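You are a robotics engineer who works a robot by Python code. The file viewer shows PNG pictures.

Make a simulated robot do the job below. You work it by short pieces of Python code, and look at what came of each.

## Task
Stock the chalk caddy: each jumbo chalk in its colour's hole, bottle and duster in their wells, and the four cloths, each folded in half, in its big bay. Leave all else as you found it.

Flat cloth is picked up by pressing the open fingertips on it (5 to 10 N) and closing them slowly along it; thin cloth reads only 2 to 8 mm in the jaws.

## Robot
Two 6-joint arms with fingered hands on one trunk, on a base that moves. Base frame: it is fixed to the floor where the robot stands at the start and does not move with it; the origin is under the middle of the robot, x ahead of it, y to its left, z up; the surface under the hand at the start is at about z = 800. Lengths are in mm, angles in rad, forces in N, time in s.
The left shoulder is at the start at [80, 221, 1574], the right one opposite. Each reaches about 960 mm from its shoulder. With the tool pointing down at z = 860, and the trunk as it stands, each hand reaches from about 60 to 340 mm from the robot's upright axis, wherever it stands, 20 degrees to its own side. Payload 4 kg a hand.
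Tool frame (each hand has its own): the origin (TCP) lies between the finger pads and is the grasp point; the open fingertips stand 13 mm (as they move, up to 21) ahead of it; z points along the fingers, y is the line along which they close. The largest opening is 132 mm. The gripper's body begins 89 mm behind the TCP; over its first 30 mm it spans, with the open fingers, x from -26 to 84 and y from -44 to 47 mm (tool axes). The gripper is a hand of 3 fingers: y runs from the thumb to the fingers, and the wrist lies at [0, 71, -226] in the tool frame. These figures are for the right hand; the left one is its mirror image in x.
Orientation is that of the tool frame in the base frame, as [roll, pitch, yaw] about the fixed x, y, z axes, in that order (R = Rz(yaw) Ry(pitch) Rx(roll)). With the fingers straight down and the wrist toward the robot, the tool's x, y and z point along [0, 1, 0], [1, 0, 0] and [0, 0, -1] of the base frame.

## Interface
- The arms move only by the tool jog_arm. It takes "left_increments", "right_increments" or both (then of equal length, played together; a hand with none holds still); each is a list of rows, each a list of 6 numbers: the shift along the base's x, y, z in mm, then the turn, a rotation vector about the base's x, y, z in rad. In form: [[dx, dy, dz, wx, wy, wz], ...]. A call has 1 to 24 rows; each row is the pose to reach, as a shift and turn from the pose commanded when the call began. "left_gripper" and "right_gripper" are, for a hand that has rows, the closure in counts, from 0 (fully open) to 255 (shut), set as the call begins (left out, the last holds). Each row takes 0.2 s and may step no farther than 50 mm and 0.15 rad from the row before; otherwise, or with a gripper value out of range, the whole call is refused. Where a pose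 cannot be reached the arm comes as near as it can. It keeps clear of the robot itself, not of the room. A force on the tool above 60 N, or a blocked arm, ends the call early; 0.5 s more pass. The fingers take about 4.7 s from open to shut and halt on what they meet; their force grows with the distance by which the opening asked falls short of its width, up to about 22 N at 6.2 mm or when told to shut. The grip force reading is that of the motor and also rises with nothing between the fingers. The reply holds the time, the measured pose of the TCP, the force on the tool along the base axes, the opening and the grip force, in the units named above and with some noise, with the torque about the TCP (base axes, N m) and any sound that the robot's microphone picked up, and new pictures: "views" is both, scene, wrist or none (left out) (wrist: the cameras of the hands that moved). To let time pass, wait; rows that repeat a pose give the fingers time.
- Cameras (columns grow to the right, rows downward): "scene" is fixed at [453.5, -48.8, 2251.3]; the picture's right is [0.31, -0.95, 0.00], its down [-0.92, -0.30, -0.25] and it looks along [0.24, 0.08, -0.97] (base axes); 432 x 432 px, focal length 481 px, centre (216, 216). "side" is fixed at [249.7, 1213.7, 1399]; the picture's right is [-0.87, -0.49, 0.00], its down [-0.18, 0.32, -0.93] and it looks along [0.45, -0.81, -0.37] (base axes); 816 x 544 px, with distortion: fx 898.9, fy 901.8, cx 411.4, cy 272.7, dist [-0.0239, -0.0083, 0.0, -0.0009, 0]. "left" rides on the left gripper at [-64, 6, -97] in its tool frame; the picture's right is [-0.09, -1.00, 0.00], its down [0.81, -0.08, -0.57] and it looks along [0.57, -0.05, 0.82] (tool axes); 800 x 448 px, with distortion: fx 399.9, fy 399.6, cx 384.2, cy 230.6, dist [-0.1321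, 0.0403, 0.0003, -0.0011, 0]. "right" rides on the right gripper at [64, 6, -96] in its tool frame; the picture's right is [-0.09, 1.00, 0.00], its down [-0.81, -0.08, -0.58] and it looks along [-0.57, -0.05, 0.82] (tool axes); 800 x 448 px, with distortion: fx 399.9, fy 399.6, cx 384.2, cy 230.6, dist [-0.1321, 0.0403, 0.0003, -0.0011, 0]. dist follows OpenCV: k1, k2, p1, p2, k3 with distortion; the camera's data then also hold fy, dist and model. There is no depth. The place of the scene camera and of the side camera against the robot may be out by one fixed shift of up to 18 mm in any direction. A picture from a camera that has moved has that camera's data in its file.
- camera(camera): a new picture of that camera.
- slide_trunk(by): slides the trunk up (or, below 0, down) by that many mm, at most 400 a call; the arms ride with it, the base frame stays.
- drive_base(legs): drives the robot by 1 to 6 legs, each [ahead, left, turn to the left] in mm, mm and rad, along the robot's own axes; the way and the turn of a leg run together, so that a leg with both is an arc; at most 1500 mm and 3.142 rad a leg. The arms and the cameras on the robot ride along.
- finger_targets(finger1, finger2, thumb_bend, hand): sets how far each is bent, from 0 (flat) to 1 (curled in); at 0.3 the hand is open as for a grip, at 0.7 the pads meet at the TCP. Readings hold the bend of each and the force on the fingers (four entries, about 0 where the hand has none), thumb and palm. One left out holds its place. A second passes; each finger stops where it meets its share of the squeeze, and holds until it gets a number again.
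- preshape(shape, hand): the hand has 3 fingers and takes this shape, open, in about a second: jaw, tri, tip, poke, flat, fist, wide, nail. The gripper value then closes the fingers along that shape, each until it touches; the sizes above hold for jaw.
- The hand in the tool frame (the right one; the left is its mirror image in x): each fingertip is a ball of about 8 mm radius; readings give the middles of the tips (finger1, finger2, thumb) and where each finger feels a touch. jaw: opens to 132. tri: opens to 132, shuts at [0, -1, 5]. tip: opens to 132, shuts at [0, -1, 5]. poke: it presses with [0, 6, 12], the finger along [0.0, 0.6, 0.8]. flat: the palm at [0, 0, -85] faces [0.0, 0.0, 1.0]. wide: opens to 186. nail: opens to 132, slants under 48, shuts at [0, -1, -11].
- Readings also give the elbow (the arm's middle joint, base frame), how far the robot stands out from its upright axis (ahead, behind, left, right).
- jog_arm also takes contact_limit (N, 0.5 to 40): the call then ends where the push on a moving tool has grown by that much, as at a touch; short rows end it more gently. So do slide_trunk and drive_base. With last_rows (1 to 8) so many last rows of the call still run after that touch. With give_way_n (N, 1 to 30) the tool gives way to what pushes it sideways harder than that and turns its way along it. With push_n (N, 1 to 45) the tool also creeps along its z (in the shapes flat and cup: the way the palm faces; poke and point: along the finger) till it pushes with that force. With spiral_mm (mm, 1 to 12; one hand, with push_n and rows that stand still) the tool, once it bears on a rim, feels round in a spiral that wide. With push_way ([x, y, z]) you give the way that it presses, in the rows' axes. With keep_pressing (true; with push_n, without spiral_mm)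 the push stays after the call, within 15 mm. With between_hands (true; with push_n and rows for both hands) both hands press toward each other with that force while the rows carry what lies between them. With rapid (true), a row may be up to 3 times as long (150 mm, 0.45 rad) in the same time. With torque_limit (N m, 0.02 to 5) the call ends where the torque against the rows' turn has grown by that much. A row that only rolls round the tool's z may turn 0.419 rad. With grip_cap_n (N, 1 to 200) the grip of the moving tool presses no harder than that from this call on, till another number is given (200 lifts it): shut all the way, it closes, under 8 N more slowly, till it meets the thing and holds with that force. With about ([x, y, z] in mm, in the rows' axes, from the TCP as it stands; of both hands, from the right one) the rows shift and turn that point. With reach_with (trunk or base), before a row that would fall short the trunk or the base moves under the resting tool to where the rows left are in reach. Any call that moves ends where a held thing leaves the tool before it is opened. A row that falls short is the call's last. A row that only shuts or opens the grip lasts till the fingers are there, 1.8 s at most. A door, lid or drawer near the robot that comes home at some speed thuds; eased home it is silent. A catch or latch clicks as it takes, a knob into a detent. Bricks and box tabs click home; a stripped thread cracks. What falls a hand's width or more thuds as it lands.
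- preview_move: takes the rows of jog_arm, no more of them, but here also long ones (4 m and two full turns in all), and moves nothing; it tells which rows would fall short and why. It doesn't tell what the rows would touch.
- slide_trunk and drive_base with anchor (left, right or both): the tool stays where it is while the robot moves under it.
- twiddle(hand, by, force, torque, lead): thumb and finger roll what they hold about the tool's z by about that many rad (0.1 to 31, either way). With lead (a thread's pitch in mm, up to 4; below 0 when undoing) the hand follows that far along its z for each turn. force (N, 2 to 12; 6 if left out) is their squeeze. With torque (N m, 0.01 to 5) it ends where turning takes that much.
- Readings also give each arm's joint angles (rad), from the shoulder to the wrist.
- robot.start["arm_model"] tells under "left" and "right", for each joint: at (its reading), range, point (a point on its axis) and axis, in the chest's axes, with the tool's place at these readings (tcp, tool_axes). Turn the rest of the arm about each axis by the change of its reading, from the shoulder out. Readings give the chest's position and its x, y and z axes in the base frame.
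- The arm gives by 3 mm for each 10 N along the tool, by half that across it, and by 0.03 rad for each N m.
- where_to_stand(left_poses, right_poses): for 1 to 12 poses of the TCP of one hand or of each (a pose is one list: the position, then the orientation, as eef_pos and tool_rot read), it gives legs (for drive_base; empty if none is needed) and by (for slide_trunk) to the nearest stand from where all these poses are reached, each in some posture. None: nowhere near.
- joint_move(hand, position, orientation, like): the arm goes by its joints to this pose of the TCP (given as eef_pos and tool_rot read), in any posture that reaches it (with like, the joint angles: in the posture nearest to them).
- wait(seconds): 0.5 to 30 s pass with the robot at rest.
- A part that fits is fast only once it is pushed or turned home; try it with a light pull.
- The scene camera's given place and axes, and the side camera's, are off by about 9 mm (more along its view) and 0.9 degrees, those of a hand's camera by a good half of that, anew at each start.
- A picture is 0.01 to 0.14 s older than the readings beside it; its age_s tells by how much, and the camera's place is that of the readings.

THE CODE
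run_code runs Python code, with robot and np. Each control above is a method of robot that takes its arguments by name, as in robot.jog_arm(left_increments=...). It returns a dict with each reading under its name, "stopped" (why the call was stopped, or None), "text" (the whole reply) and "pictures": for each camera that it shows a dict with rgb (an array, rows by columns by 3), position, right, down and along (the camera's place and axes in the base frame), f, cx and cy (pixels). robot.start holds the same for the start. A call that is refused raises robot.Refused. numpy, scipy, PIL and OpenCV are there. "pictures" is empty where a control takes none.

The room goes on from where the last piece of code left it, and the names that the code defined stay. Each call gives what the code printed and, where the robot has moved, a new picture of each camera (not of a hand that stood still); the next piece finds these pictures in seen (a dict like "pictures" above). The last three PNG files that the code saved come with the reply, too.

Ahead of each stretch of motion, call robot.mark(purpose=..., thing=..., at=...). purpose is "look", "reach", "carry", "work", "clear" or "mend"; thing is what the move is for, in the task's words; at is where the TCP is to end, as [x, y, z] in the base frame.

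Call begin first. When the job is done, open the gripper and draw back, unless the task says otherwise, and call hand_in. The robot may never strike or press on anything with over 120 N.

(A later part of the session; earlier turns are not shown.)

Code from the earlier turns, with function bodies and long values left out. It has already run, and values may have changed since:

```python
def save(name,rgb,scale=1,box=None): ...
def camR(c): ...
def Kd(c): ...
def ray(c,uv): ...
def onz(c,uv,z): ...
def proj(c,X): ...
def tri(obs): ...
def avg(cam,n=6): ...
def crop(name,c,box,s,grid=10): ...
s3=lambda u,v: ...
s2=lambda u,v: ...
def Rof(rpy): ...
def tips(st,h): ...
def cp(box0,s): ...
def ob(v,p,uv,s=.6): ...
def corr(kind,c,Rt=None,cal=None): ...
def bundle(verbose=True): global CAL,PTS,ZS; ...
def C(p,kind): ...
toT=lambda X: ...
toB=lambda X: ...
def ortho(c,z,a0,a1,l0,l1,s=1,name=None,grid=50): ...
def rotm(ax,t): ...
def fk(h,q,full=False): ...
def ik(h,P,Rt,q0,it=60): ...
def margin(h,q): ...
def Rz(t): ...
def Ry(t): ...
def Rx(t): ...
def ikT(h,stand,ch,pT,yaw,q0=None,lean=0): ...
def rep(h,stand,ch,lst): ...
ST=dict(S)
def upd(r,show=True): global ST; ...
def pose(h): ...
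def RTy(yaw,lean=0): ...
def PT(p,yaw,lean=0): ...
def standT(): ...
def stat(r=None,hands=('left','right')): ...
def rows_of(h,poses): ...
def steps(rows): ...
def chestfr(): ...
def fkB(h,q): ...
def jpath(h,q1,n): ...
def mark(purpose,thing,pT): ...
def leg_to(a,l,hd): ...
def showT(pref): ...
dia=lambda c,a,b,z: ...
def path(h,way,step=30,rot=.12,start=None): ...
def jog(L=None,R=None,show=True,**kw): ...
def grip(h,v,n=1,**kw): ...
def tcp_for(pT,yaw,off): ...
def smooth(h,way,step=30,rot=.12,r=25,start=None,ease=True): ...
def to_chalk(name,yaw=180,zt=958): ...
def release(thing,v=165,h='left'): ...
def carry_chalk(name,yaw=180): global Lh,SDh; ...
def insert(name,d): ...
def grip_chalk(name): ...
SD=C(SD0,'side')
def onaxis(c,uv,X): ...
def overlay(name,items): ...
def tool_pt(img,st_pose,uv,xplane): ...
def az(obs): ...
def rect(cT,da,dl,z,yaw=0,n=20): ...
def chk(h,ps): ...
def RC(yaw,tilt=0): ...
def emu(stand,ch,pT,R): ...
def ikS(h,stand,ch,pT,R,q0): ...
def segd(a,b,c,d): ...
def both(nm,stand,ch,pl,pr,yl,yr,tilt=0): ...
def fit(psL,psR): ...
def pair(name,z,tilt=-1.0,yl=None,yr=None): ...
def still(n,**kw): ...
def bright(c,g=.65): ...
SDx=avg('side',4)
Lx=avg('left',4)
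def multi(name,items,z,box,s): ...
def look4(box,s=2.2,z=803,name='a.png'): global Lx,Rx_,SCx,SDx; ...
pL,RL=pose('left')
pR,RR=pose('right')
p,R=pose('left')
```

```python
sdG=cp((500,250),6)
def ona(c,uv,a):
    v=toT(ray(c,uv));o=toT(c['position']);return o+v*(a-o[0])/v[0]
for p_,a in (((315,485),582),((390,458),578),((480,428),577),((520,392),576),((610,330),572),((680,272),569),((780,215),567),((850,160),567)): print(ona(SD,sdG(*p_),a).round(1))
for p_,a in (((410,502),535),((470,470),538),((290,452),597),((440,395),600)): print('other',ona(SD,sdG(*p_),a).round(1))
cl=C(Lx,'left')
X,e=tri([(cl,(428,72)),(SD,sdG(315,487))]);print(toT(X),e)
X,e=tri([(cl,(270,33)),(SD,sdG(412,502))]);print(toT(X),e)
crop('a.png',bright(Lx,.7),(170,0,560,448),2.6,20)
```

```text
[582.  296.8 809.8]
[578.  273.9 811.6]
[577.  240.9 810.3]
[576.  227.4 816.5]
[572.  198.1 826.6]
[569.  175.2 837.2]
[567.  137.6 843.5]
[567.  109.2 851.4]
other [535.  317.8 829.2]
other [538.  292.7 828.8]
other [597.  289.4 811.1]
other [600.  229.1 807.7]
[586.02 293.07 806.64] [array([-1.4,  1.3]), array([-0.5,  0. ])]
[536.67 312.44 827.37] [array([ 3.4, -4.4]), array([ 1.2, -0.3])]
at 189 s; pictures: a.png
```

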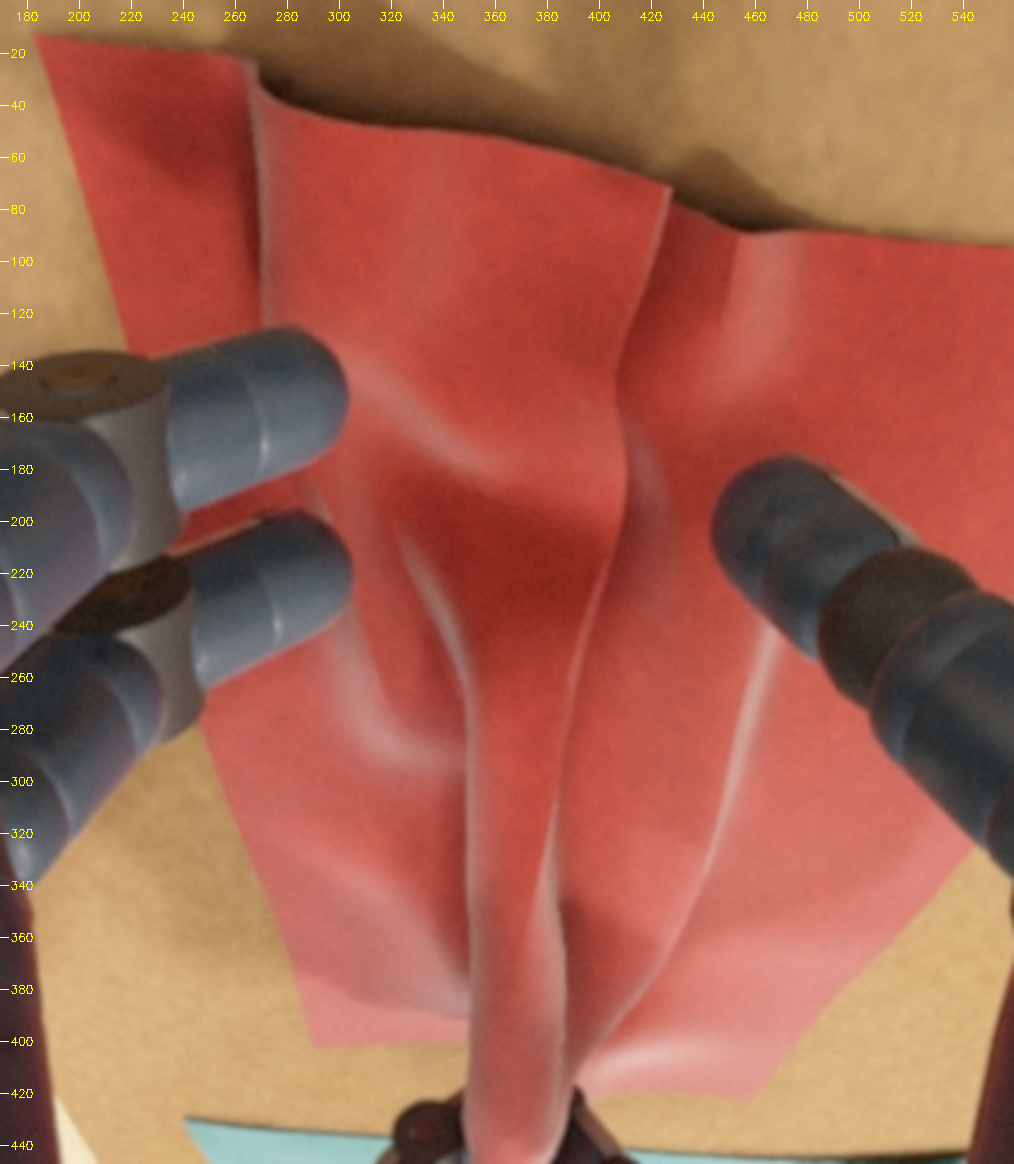

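```python
p,R=pose('left');tg=toB([567,274,818]);R=RC(174,-.8);up=np.array([tg[0],tg[1],842])
mark('mend','red cloth',toT(tg))
jog([(p+(up-p)*s,R) for s in np.linspace(.12,1,8)]+[((up+tg)/2,R),(tg,R)],left_gripper=88)
r=upd(robot.jog_arm(left_increments=[[0]*6]*3,push_n=4.5),False)
r=grip('left',0,n=4,push_n=4.5)
p,R=pose('left');jog([(p+[0,0,10],R),(p+[0,0,20],R)])
look4((425,725,40,335),1.7);crop('b.png',bright(SDx,.7),(490,250,710,380),5,20)
```

```text
t 191.8 stopped: None stand [51.2 13.1  0.1] chest 1354.3
  left T [566.9 274.6 817.6] yaw 174.1 z [-0.013, -0.001, -1.0] F [-1.1  0.6  0.4] open 87.3 grip 0.1 q [ 0.13 -0.02  1.89  0.16 -1.21  2.9 ]
t 194.8 stopped: None stand [51.2 13.1  0.1] chest 1354.4
  left T [567.7 274.1 813.4] yaw 174.0 z [-0.006, -0.001, -1.0] F [-0.3  0.5  5.7] open 130.2 grip 0.1 q [ 0.13 -0.02  1.88  0.17 -1.19  2.89]
  tips [[-11.9, 74.5, 4.4], [11.8, 73.9, 5.6], [-0.4, -74.6, 2.7]] [0.0, 0.0, 0.1, 0.0, 0.0, 0.0]
t 195.8 stopped: None stand [51.2 13.1  0.2] chest 1354.3
  left T [566.3 274.4 831. ] yaw 174.1 z [-0.011, -0.001, -1.0] F [-0.9  0.2 -0.1] open 131.4 grip 0.0 q [ 0.13 -0.01  1.93  0.16 -1.24  2.9 ]
at 196 s; pictures: scene, left, side, a.png, b.png
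```

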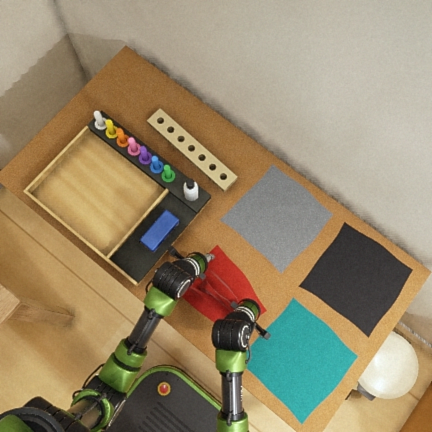

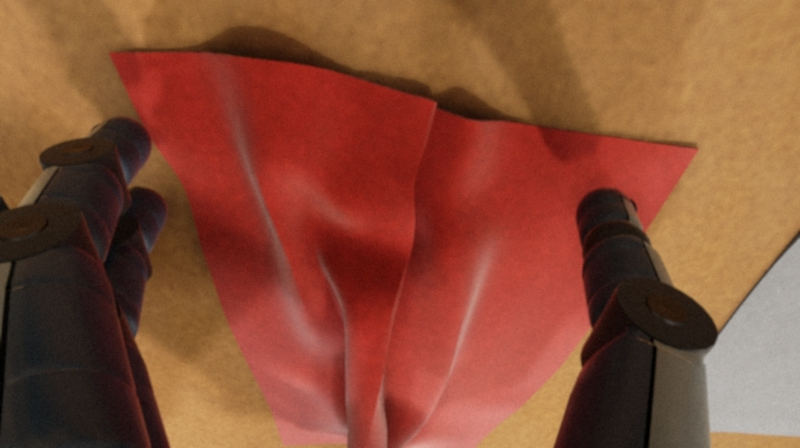

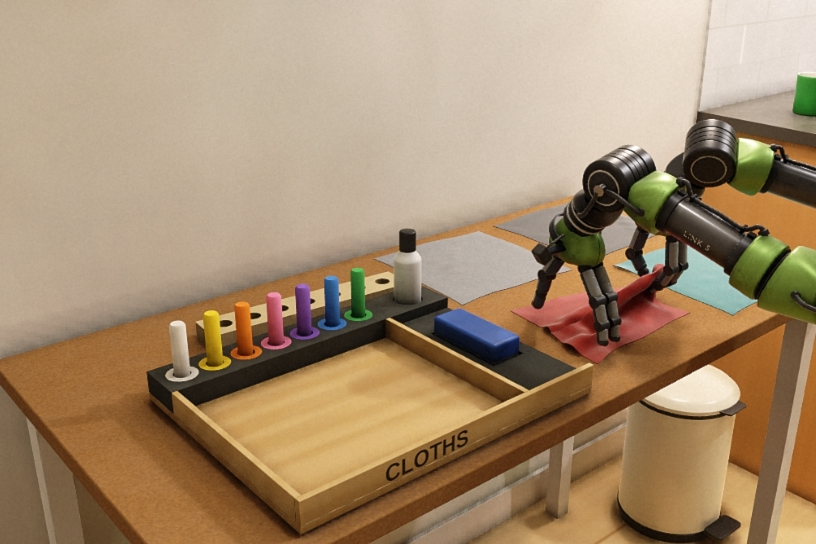

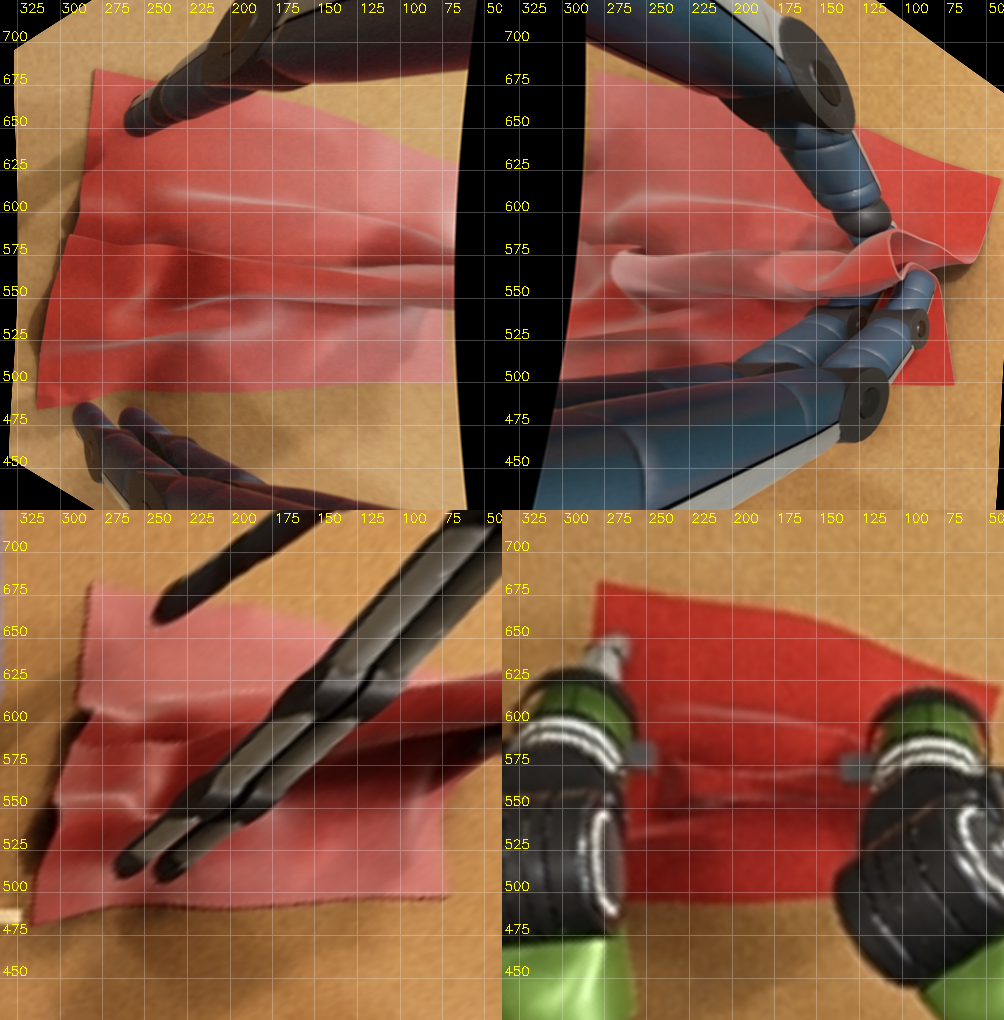

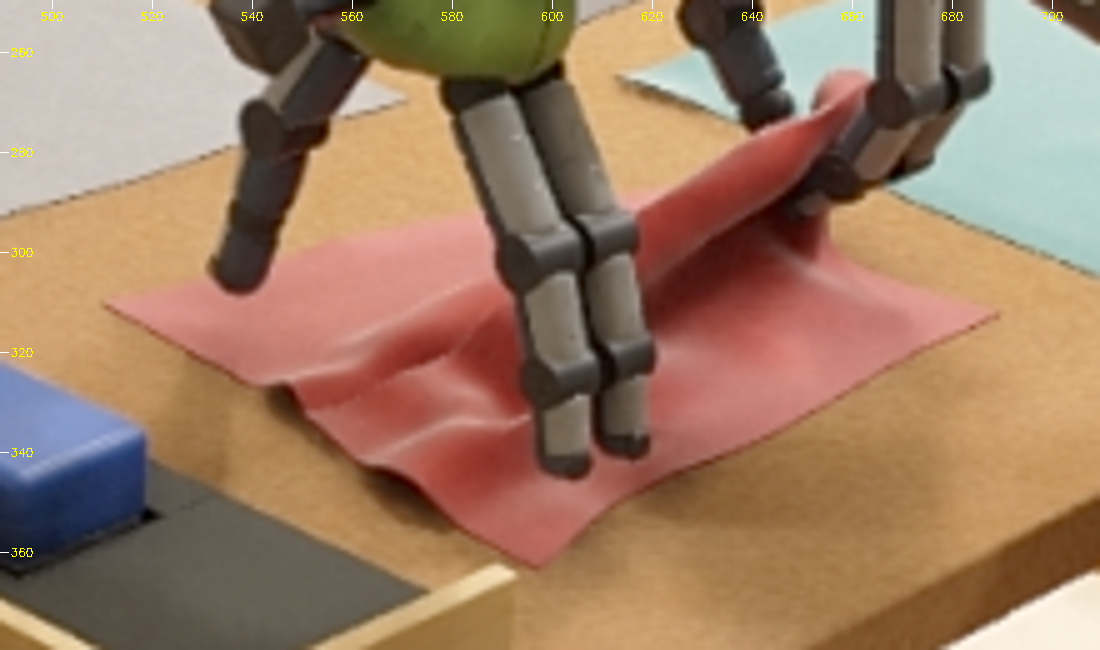

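```python
p,R=pose('left');tg=toB([581.5,272,820]);R=RC(174,-1.3);up=np.array([tg[0],tg[1],838])
mark('mend','red cloth',toT(tg))
jog([(p+(up-p)*min(1,s),R) for s in np.linspace(.2,3.4,17)]+[((up+tg)/2,R),(tg,R)],left_gripper=200);print(ST['left_fingertips'])
r=upd(robot.jog_arm(left_increments=[[0]*6]*4,push_n=5),True)
r=grip('left',112,n=3,push_n=5)
look4((425,725,40,335),1.7);crop('b.png',bright(SDx,.7),(490,250,710,380),5,20)
```

```text
t 200.0 stopped: None stand [51.2 13.1  0.1] chest 1354.4
  left T [581.8 271.4 820. ] yaw 174.1 z [-0.025, -0.001, -1.0] F [-0.4  1.3  0. ] open 29.0 grip 0.0 q [ 0.12  0.03  1.85  0.15 -1.22  2.91]
[[-12.1, 22.1, 5.4], [11.9, 21.7, 4.3], [-0.8, -23.2, 4.4]]
t 201.2 stopped: None stand [51.2 13.1  0.1] chest 1354.5
  left T [582.3 271.4 815.4] yaw 174.1 z [-0.02, 0.0, -1.0] F [-0.9 -0.5  7.8] open 29.6 grip 0.1 q [ 0.12  0.03  1.84  0.15 -1.2   2.91]
  right T [555.2  88.  835.1] yaw 179.8 z [-0.011, -0.005, -1.0] F [-0.2 -0.1 -0.2] open 3.8 grip 21.6 q [-0.7   0.23  1.63 -0.44 -1.33 -2.45]
t 202.8 stopped: None stand [51.2 13.1  0.2] chest 1354.4
  left T [580.7 271.8 813.4] yaw 174.1 z [-0.027, 0.001, -1.0] F [-2.5  1.   5.6] open 38.0 grip 3.2 q [ 0.12  0.02  1.84  0.15 -1.2   2.91]
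  tips [[-11.1, 28.1, 3.6], [11.4, 21.8, 3.7], [-0.7, -21.0, 1.1]] [0.0, 0.0, 0.1, 0.0, 0.0, 0.1]
at 203 s; pictures: scene, left, side, a.png, b.png
```

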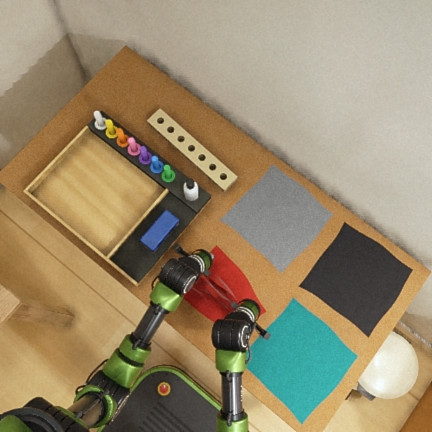

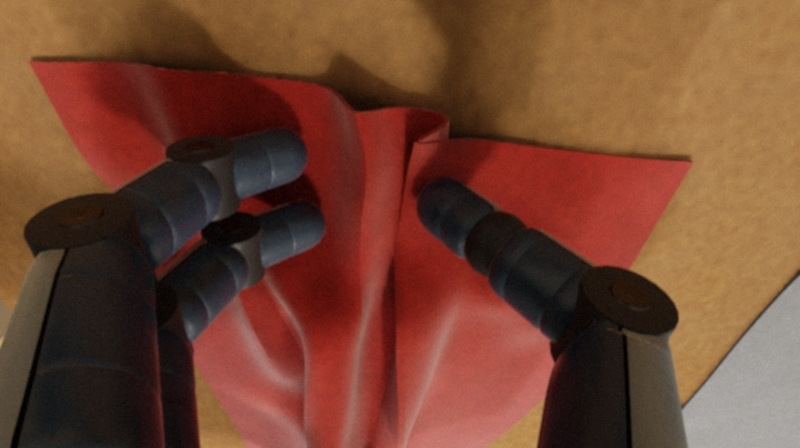

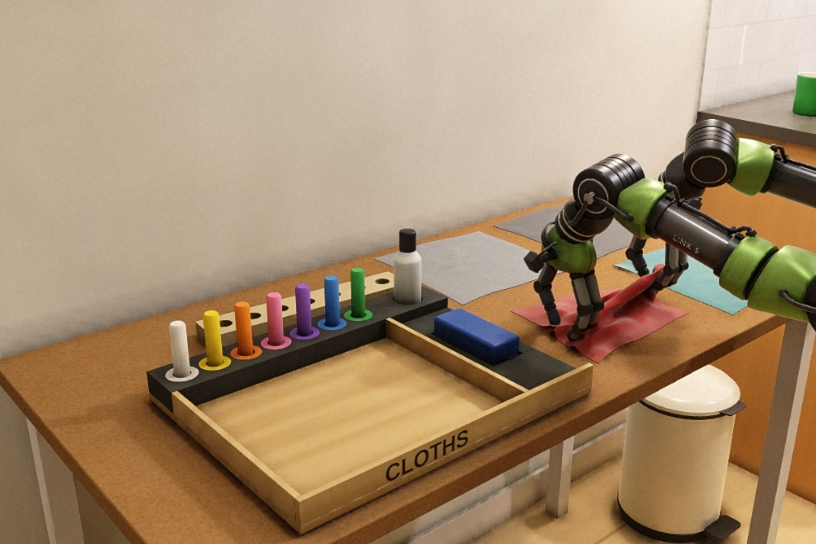

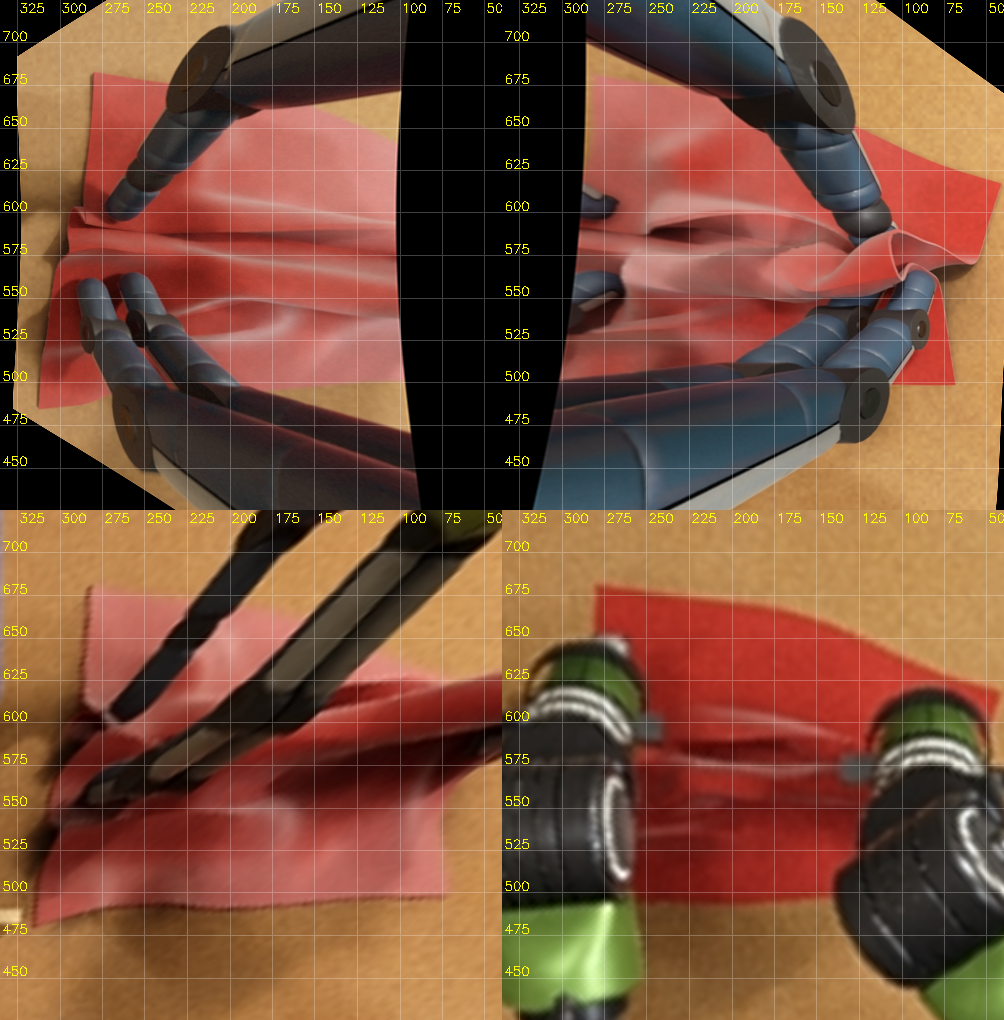

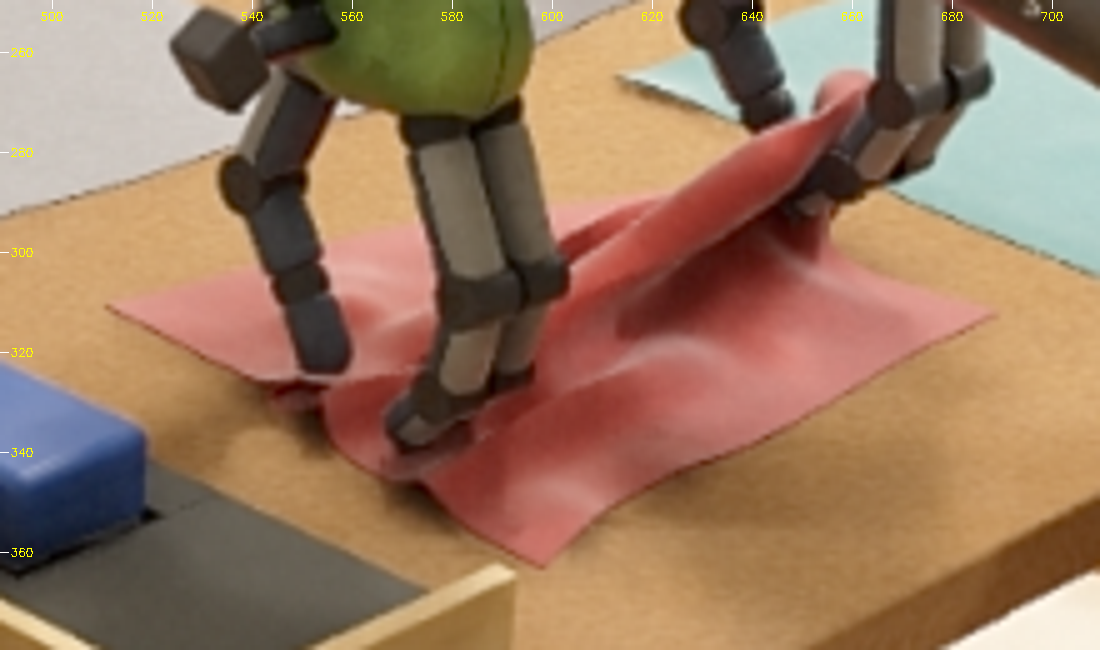

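```python
print(r['text'][:520])
r=upd(robot.wait(seconds=.5));print(ST['left_fingertips'],ST['left_bend'])
Lx=avg('left',3);SDx=avg('side',4)
crop('a.png',bright(Lx,.55),(230,50,520,380),3.5,20);crop('b.png',bright(SDx,.6),(520,290,620,365),11,10)
```

```text
time_s: 202.8
left_eef_pos: [639.3, 48.2, 813.4]
left_tool_rot: [3.115, -0.002, -2.037]
left_force: [-2.0, 1.8, 5.6]
left_mean force: [-0.96, 0.91, 3.58]
left_ft_torque: [-0.07, 0.01, 0.02]
left_opening: 38.0
left_grip_force: 3.2
left_shape: jaw
left_bend: [0.58, 0.62, 0.6]
left_finger forces: [0.0, 0.0, 0.1, 0.0, 0.0, 0.1]
left_fingertips: [[-11.1, 28.1, 3.6], [11.4, 21.8, 3.7], [-0.7, -21.0, 1.1]]
left_joint angles: [0.119, 0.024, 0.0, 1.836, 0.15, -1.203, 2.909]
left_elbow: [251.0, 158.0, 981.0]
right_eef_pos: [
t 203.4 stopped: None stand [51.1 13.1  0.2] chest 1354.4
  left T [580.8 271.7 814.5] yaw 174.1 z [-0.024, 0.003, -1.0] F [-3.   1.   7.2] open 33.6 grip 0.7 q [ 0.12  0.02  1.84  0.15 -1.2   2.91]
  right T [555.3  88.2 835. ] yaw 179.8 z [-0.011, -0.005, -1.0] F [-0.3 -0.3 -0.2] open 3.8 grip 22.1 q [-0.7   0.24  1.63 -0.44 -1.33 -2.45]
[[-12.6, 27.5, 4.7], [12.2, 22.3, 5.3], [0.3, -22.8, 3.2]] [0.58, 0.61, 0.61]
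at 203 s; pictures: scene, side, a.png, b.png
```

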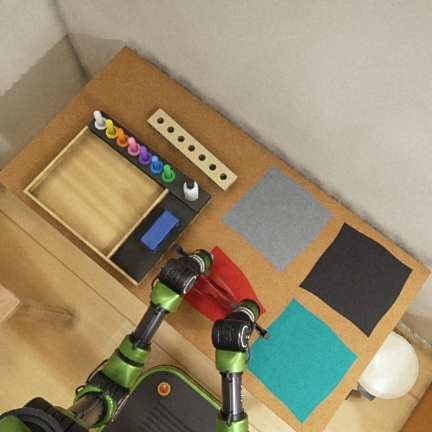

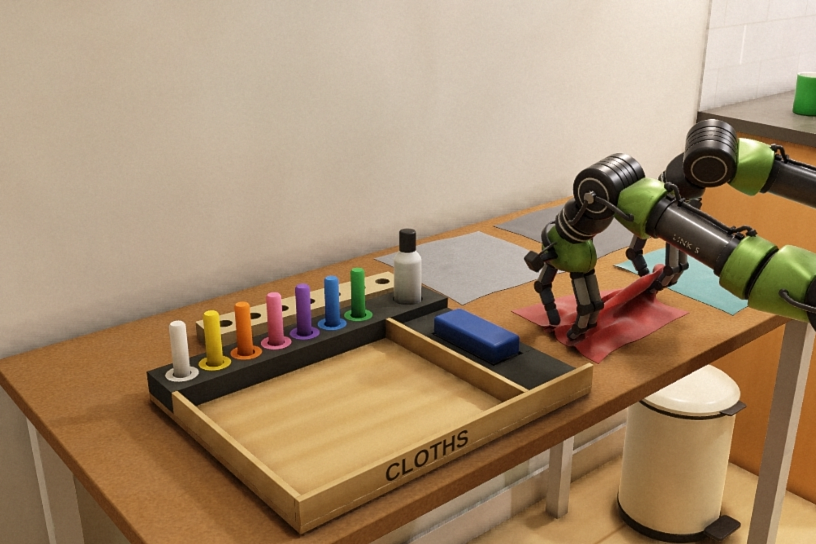

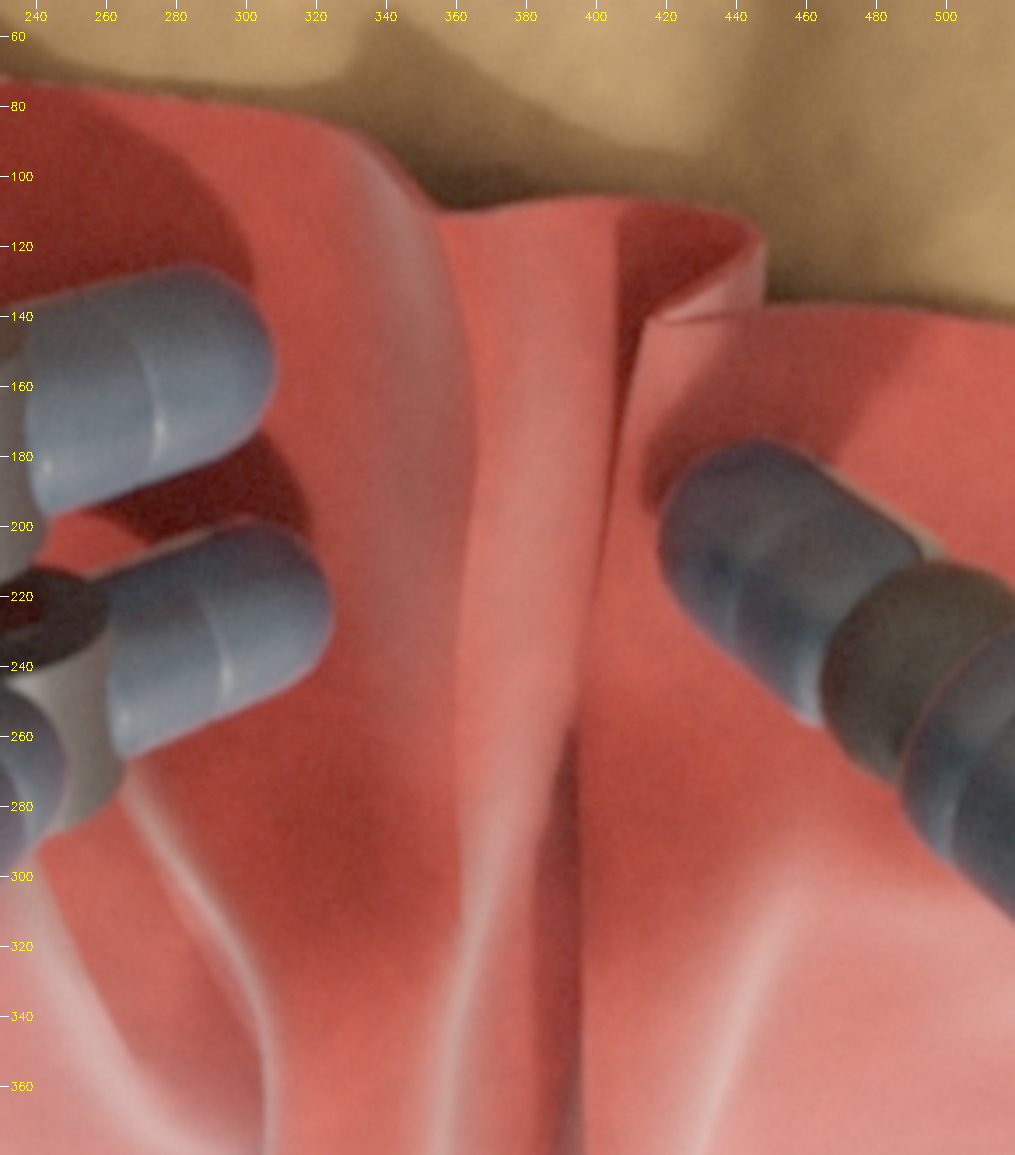

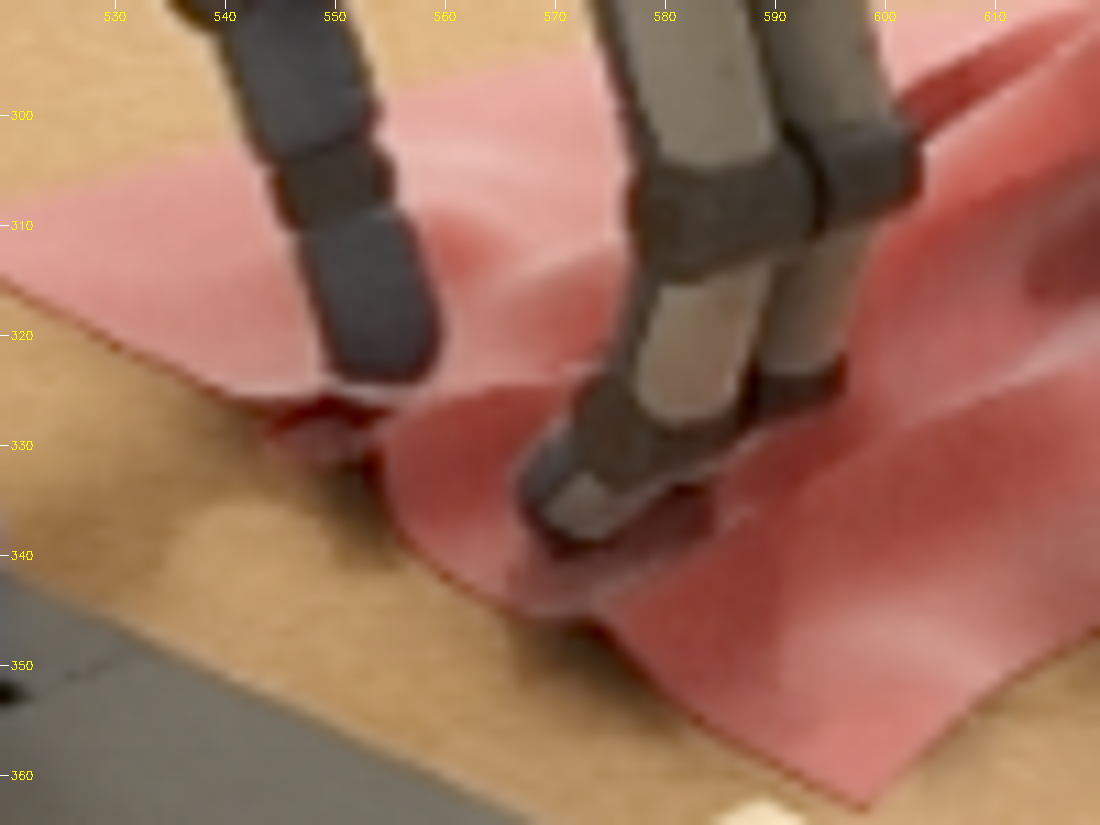

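```python
mark('mend','red cloth',toT(pose('left')[0]))
r=upd(robot.jog_arm(left_increments=[[0,0,.9,0,0,0]]),True)
r=upd(robot.finger_targets(finger1=.44,finger2=.44,thumb_bend=.44,hand='left'));print(ST['left_fingertips'],ST['left_bend'])
look4((425,725,40,335),1.7);crop('b.png',bright(SDx,.7),(490,250,710,380),5,20)
```

```text
t 203.8 stopped: None stand [51.2 13.1  0.1] chest 1354.4
  left T [580.9 271.7 814.7] yaw 174.1 z [-0.027, 0.001, -1.0] F [-3.4  0.5  6. ] open 32.8 grip 0.8 q [ 0.12  0.03  1.84  0.15 -1.21  2.91]
  right T [555.3  88.2 835. ] yaw 179.8 z [-0.011, -0.005, -1.0] F [-0.1 -0.4 -0.1] open 3.8 grip 22.4 q [-0.7   0.24  1.63 -0.44 -1.33 -2.45]
t 204.9 stopped: None stand [51.2 13.1  0.1] chest 1354.3
  left T [581.1 271.5 815.4] yaw 174.1 z [-0.018, -0.0, -1.0] F [-3.1  0.5  6.1] open 82.6 grip 0.1 q [ 0.12  0.02  1.84  0.15 -1.2   2.91]
  right T [555.3  88.2 835.1] yaw 179.8 z [-0.011, -0.005, -1.0] F [-0.2  0.6 -0.6] open 3.8 grip 22.4 q [-0.7   0.24  1.63 -0.44 -1.33 -2.45]
[[-11.3, 48.6, 5.2], [11.6, 49.3, 6.0], [0.3, -47.8, 3.6]] [0.45, 0.45, 0.46]
at 205 s; pictures: scene, left, side, a.png, b.png
```

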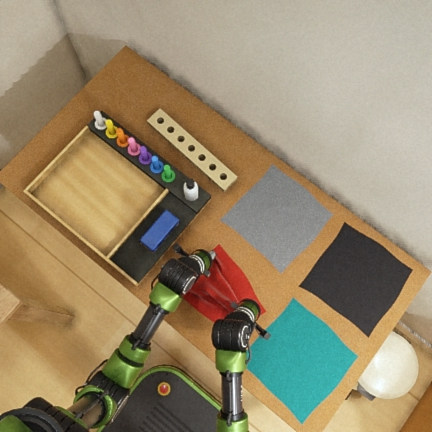

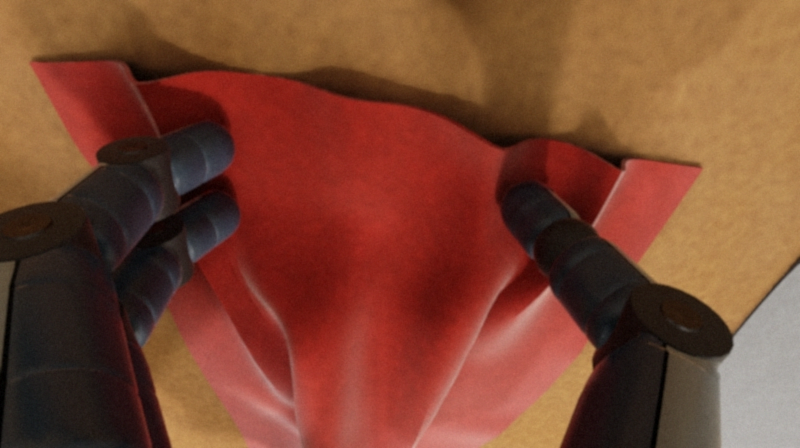

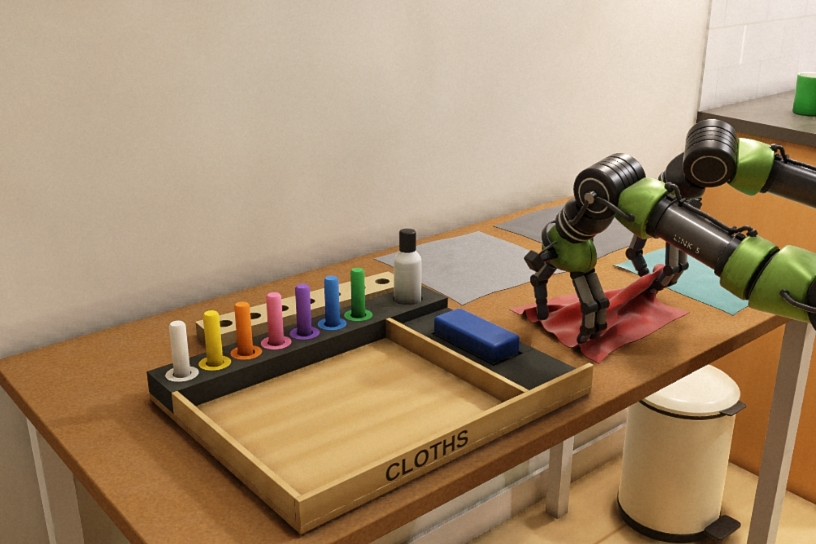

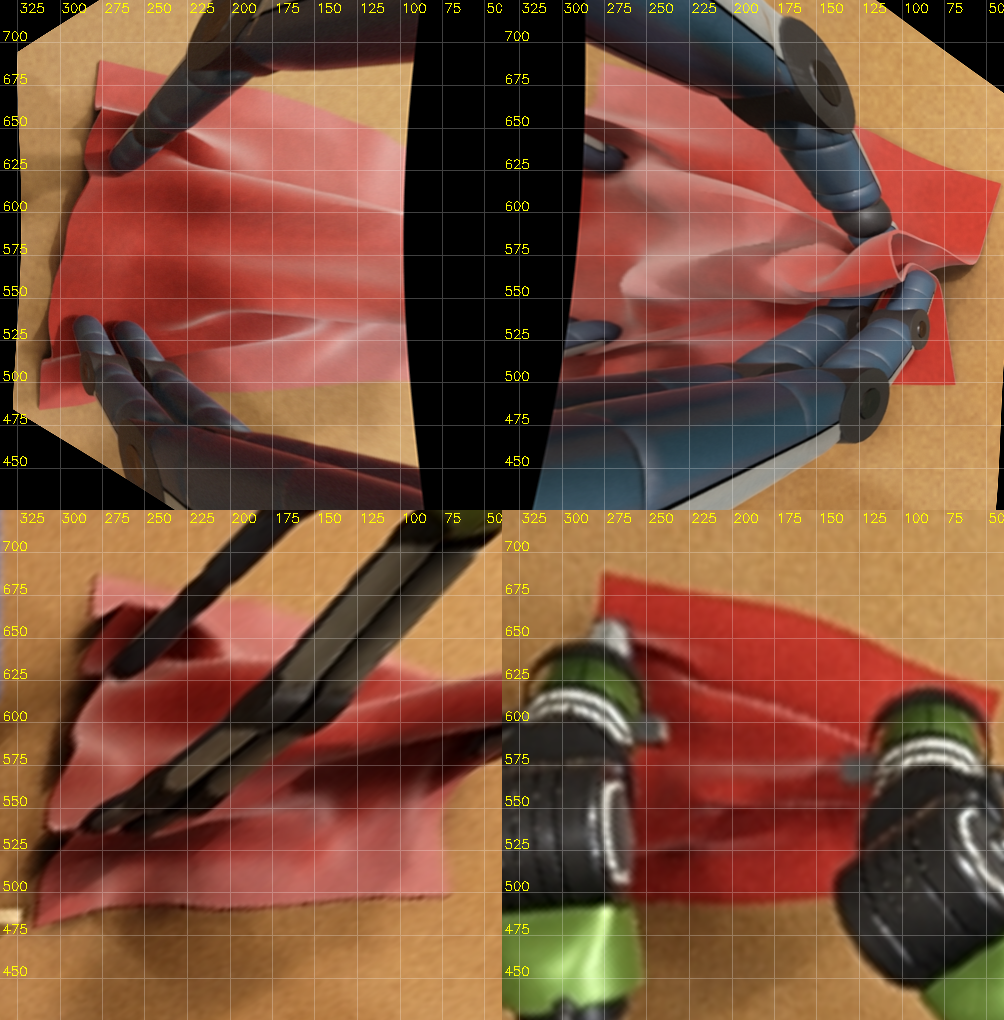

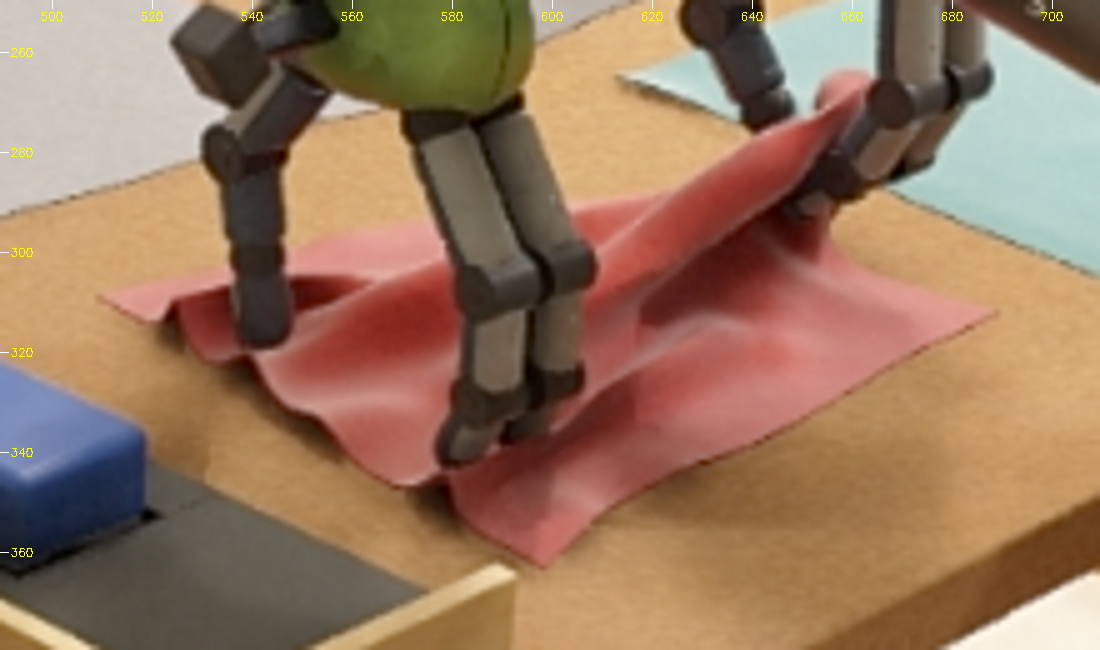

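```python
p,R=pose('left');tg=toB([584,272,819]);R=RC(174,-1.0)
mark('mend','red cloth',toT(tg))
jog([(p+[0,0,8],R),(np.array([tg[0],tg[1],832]),R)],show=False)
upd(robot.finger_targets(finger1=.55,finger2=.55,thumb_bend=.55,hand='left'),False);print(ST['left_fingertips'])
jog([(tg+[0,0,5],R),(tg,R)],show=False)
r=upd(robot.jog_arm(left_increments=[[0]*6]*5,push_n=4.5),True)
mark('work','red cloth',toT(tg))
r=upd(robot.finger_targets(finger1=.68,finger2=.68,thumb_bend=.68,hand='left'));print(ST['left_fingertips'],ST['left_bend'])
look4((425,725,40,335),1.7);crop('b.png',bright(SDx,.7),(490,250,710,380),5,20)
```

```text
[[-11.5, 33.6, 6.0], [11.9, 34.1, 6.4], [-0.2, -34.6, 3.9]]
t 208.8 stopped: None stand [51.2 13.1  0.2] chest 1354.4
  left T [584.4 271.9 815.5] yaw 174.1 z [-0.01, 0.005, -1.0] F [-0.4  1.3  4.8] open 53.6 grip 0.2 q [ 0.12  0.02  1.84  0.15 -1.19  2.91]
  right T [555.4  88.4 834.9] yaw 179.8 z [-0.011, -0.005, -1.0] F [-0.3  0.3 -0.4] open 3.8 grip 21.7 q [-0.7   0.23  1.63 -0.44 -1.33 -2.45]
t 210.1 stopped: None stand [51.1 13.1  0.2] chest 1354.4
  left T [582.8 271.8 817. ] yaw 173.9 z [-0.022, 0.002, -1.0] F [-6.6  0.9  9.3] open 11.9 grip 0.0 q [ 0.12  0.03  1.84  0.15 -1.21  2.91]
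  right T [555.1  88.2 835.2] yaw 179.8 z [-0.011, -0.005, -1.0] F [-0.7 -0.1 -0.3] open 3.8 grip 22.1 q [-0.7   0.24  1.63 -0.44 -1.33 -2.45]
[[-12.1, 11.9, 5.0], [12.6, 22.1, 7.9], [0.1, -11.6, 3.5]] [0.68, 0.61, 0.68]
at 210 s; pictures: scene, left, side, a.png, b.png
```

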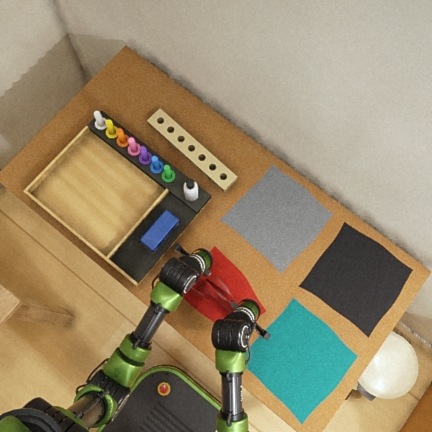

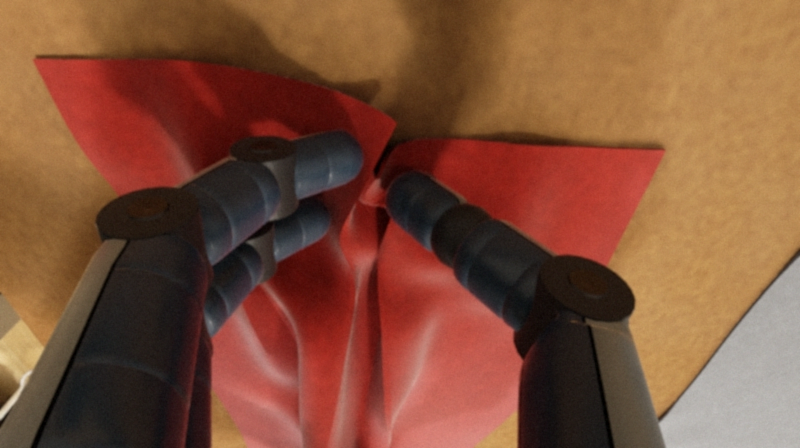

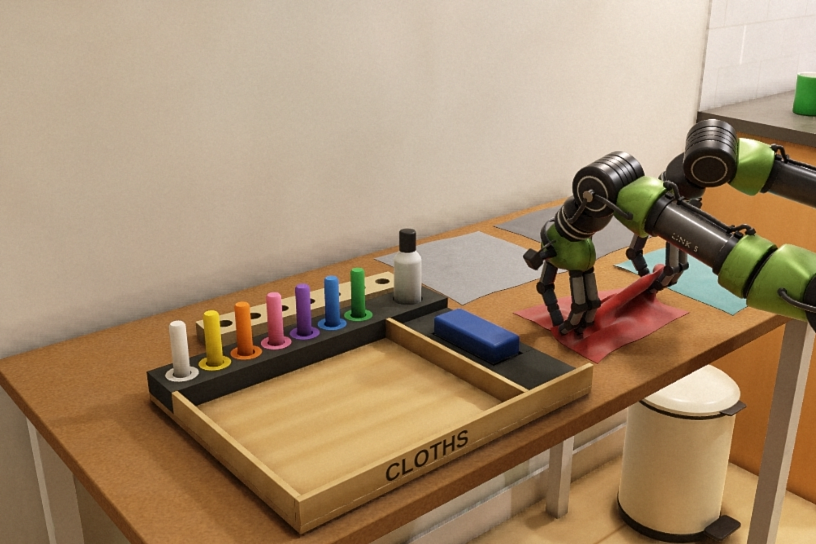

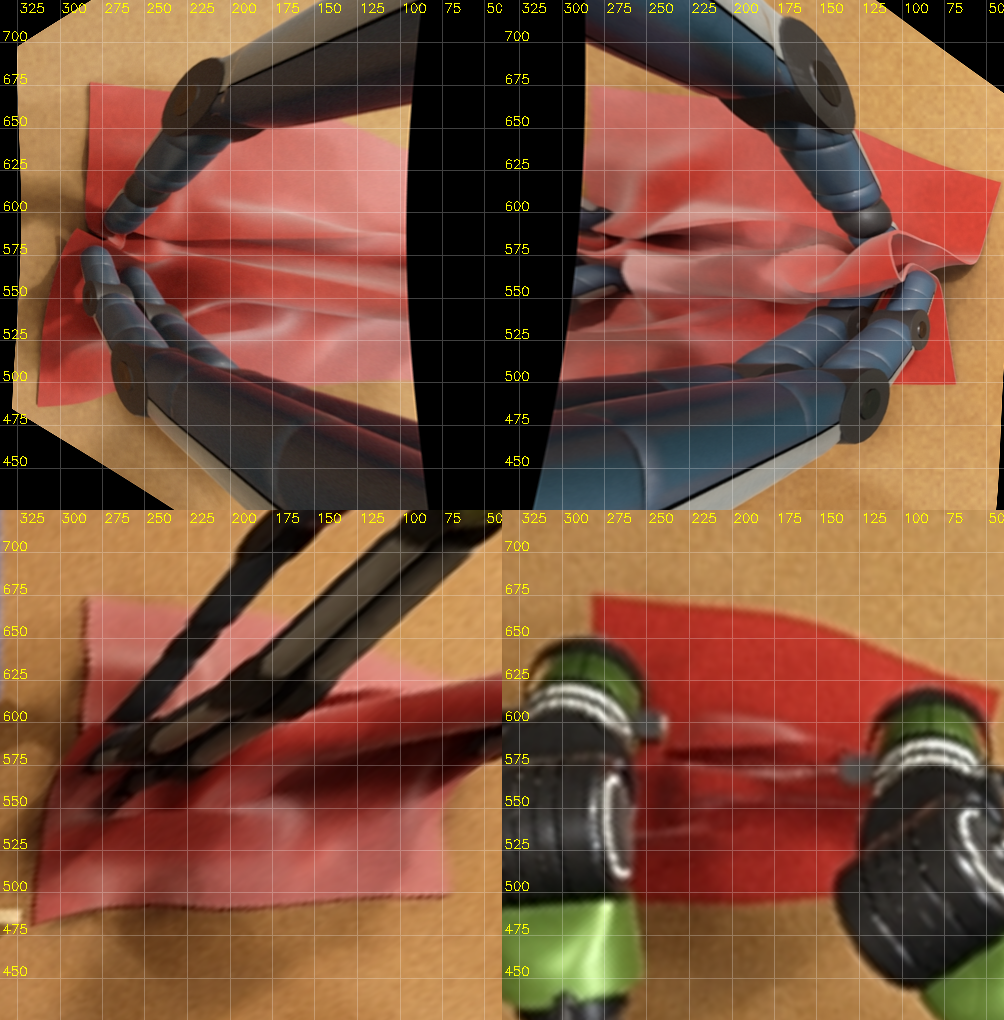

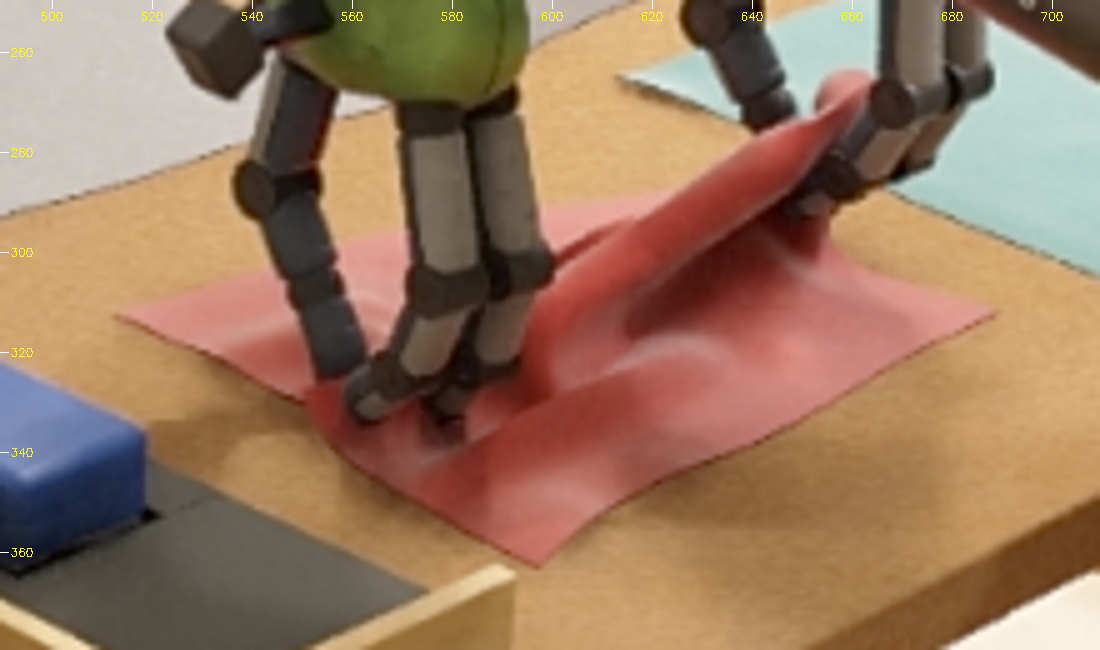

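```python
crop('a.png',bright(Lx,.5),(280,80,480,330),4.5,20);crop('b.png',bright(SDx,.6),(525,295,615,355),11,10)
```

```text
at 210 s; pictures: a.png, b.png
```

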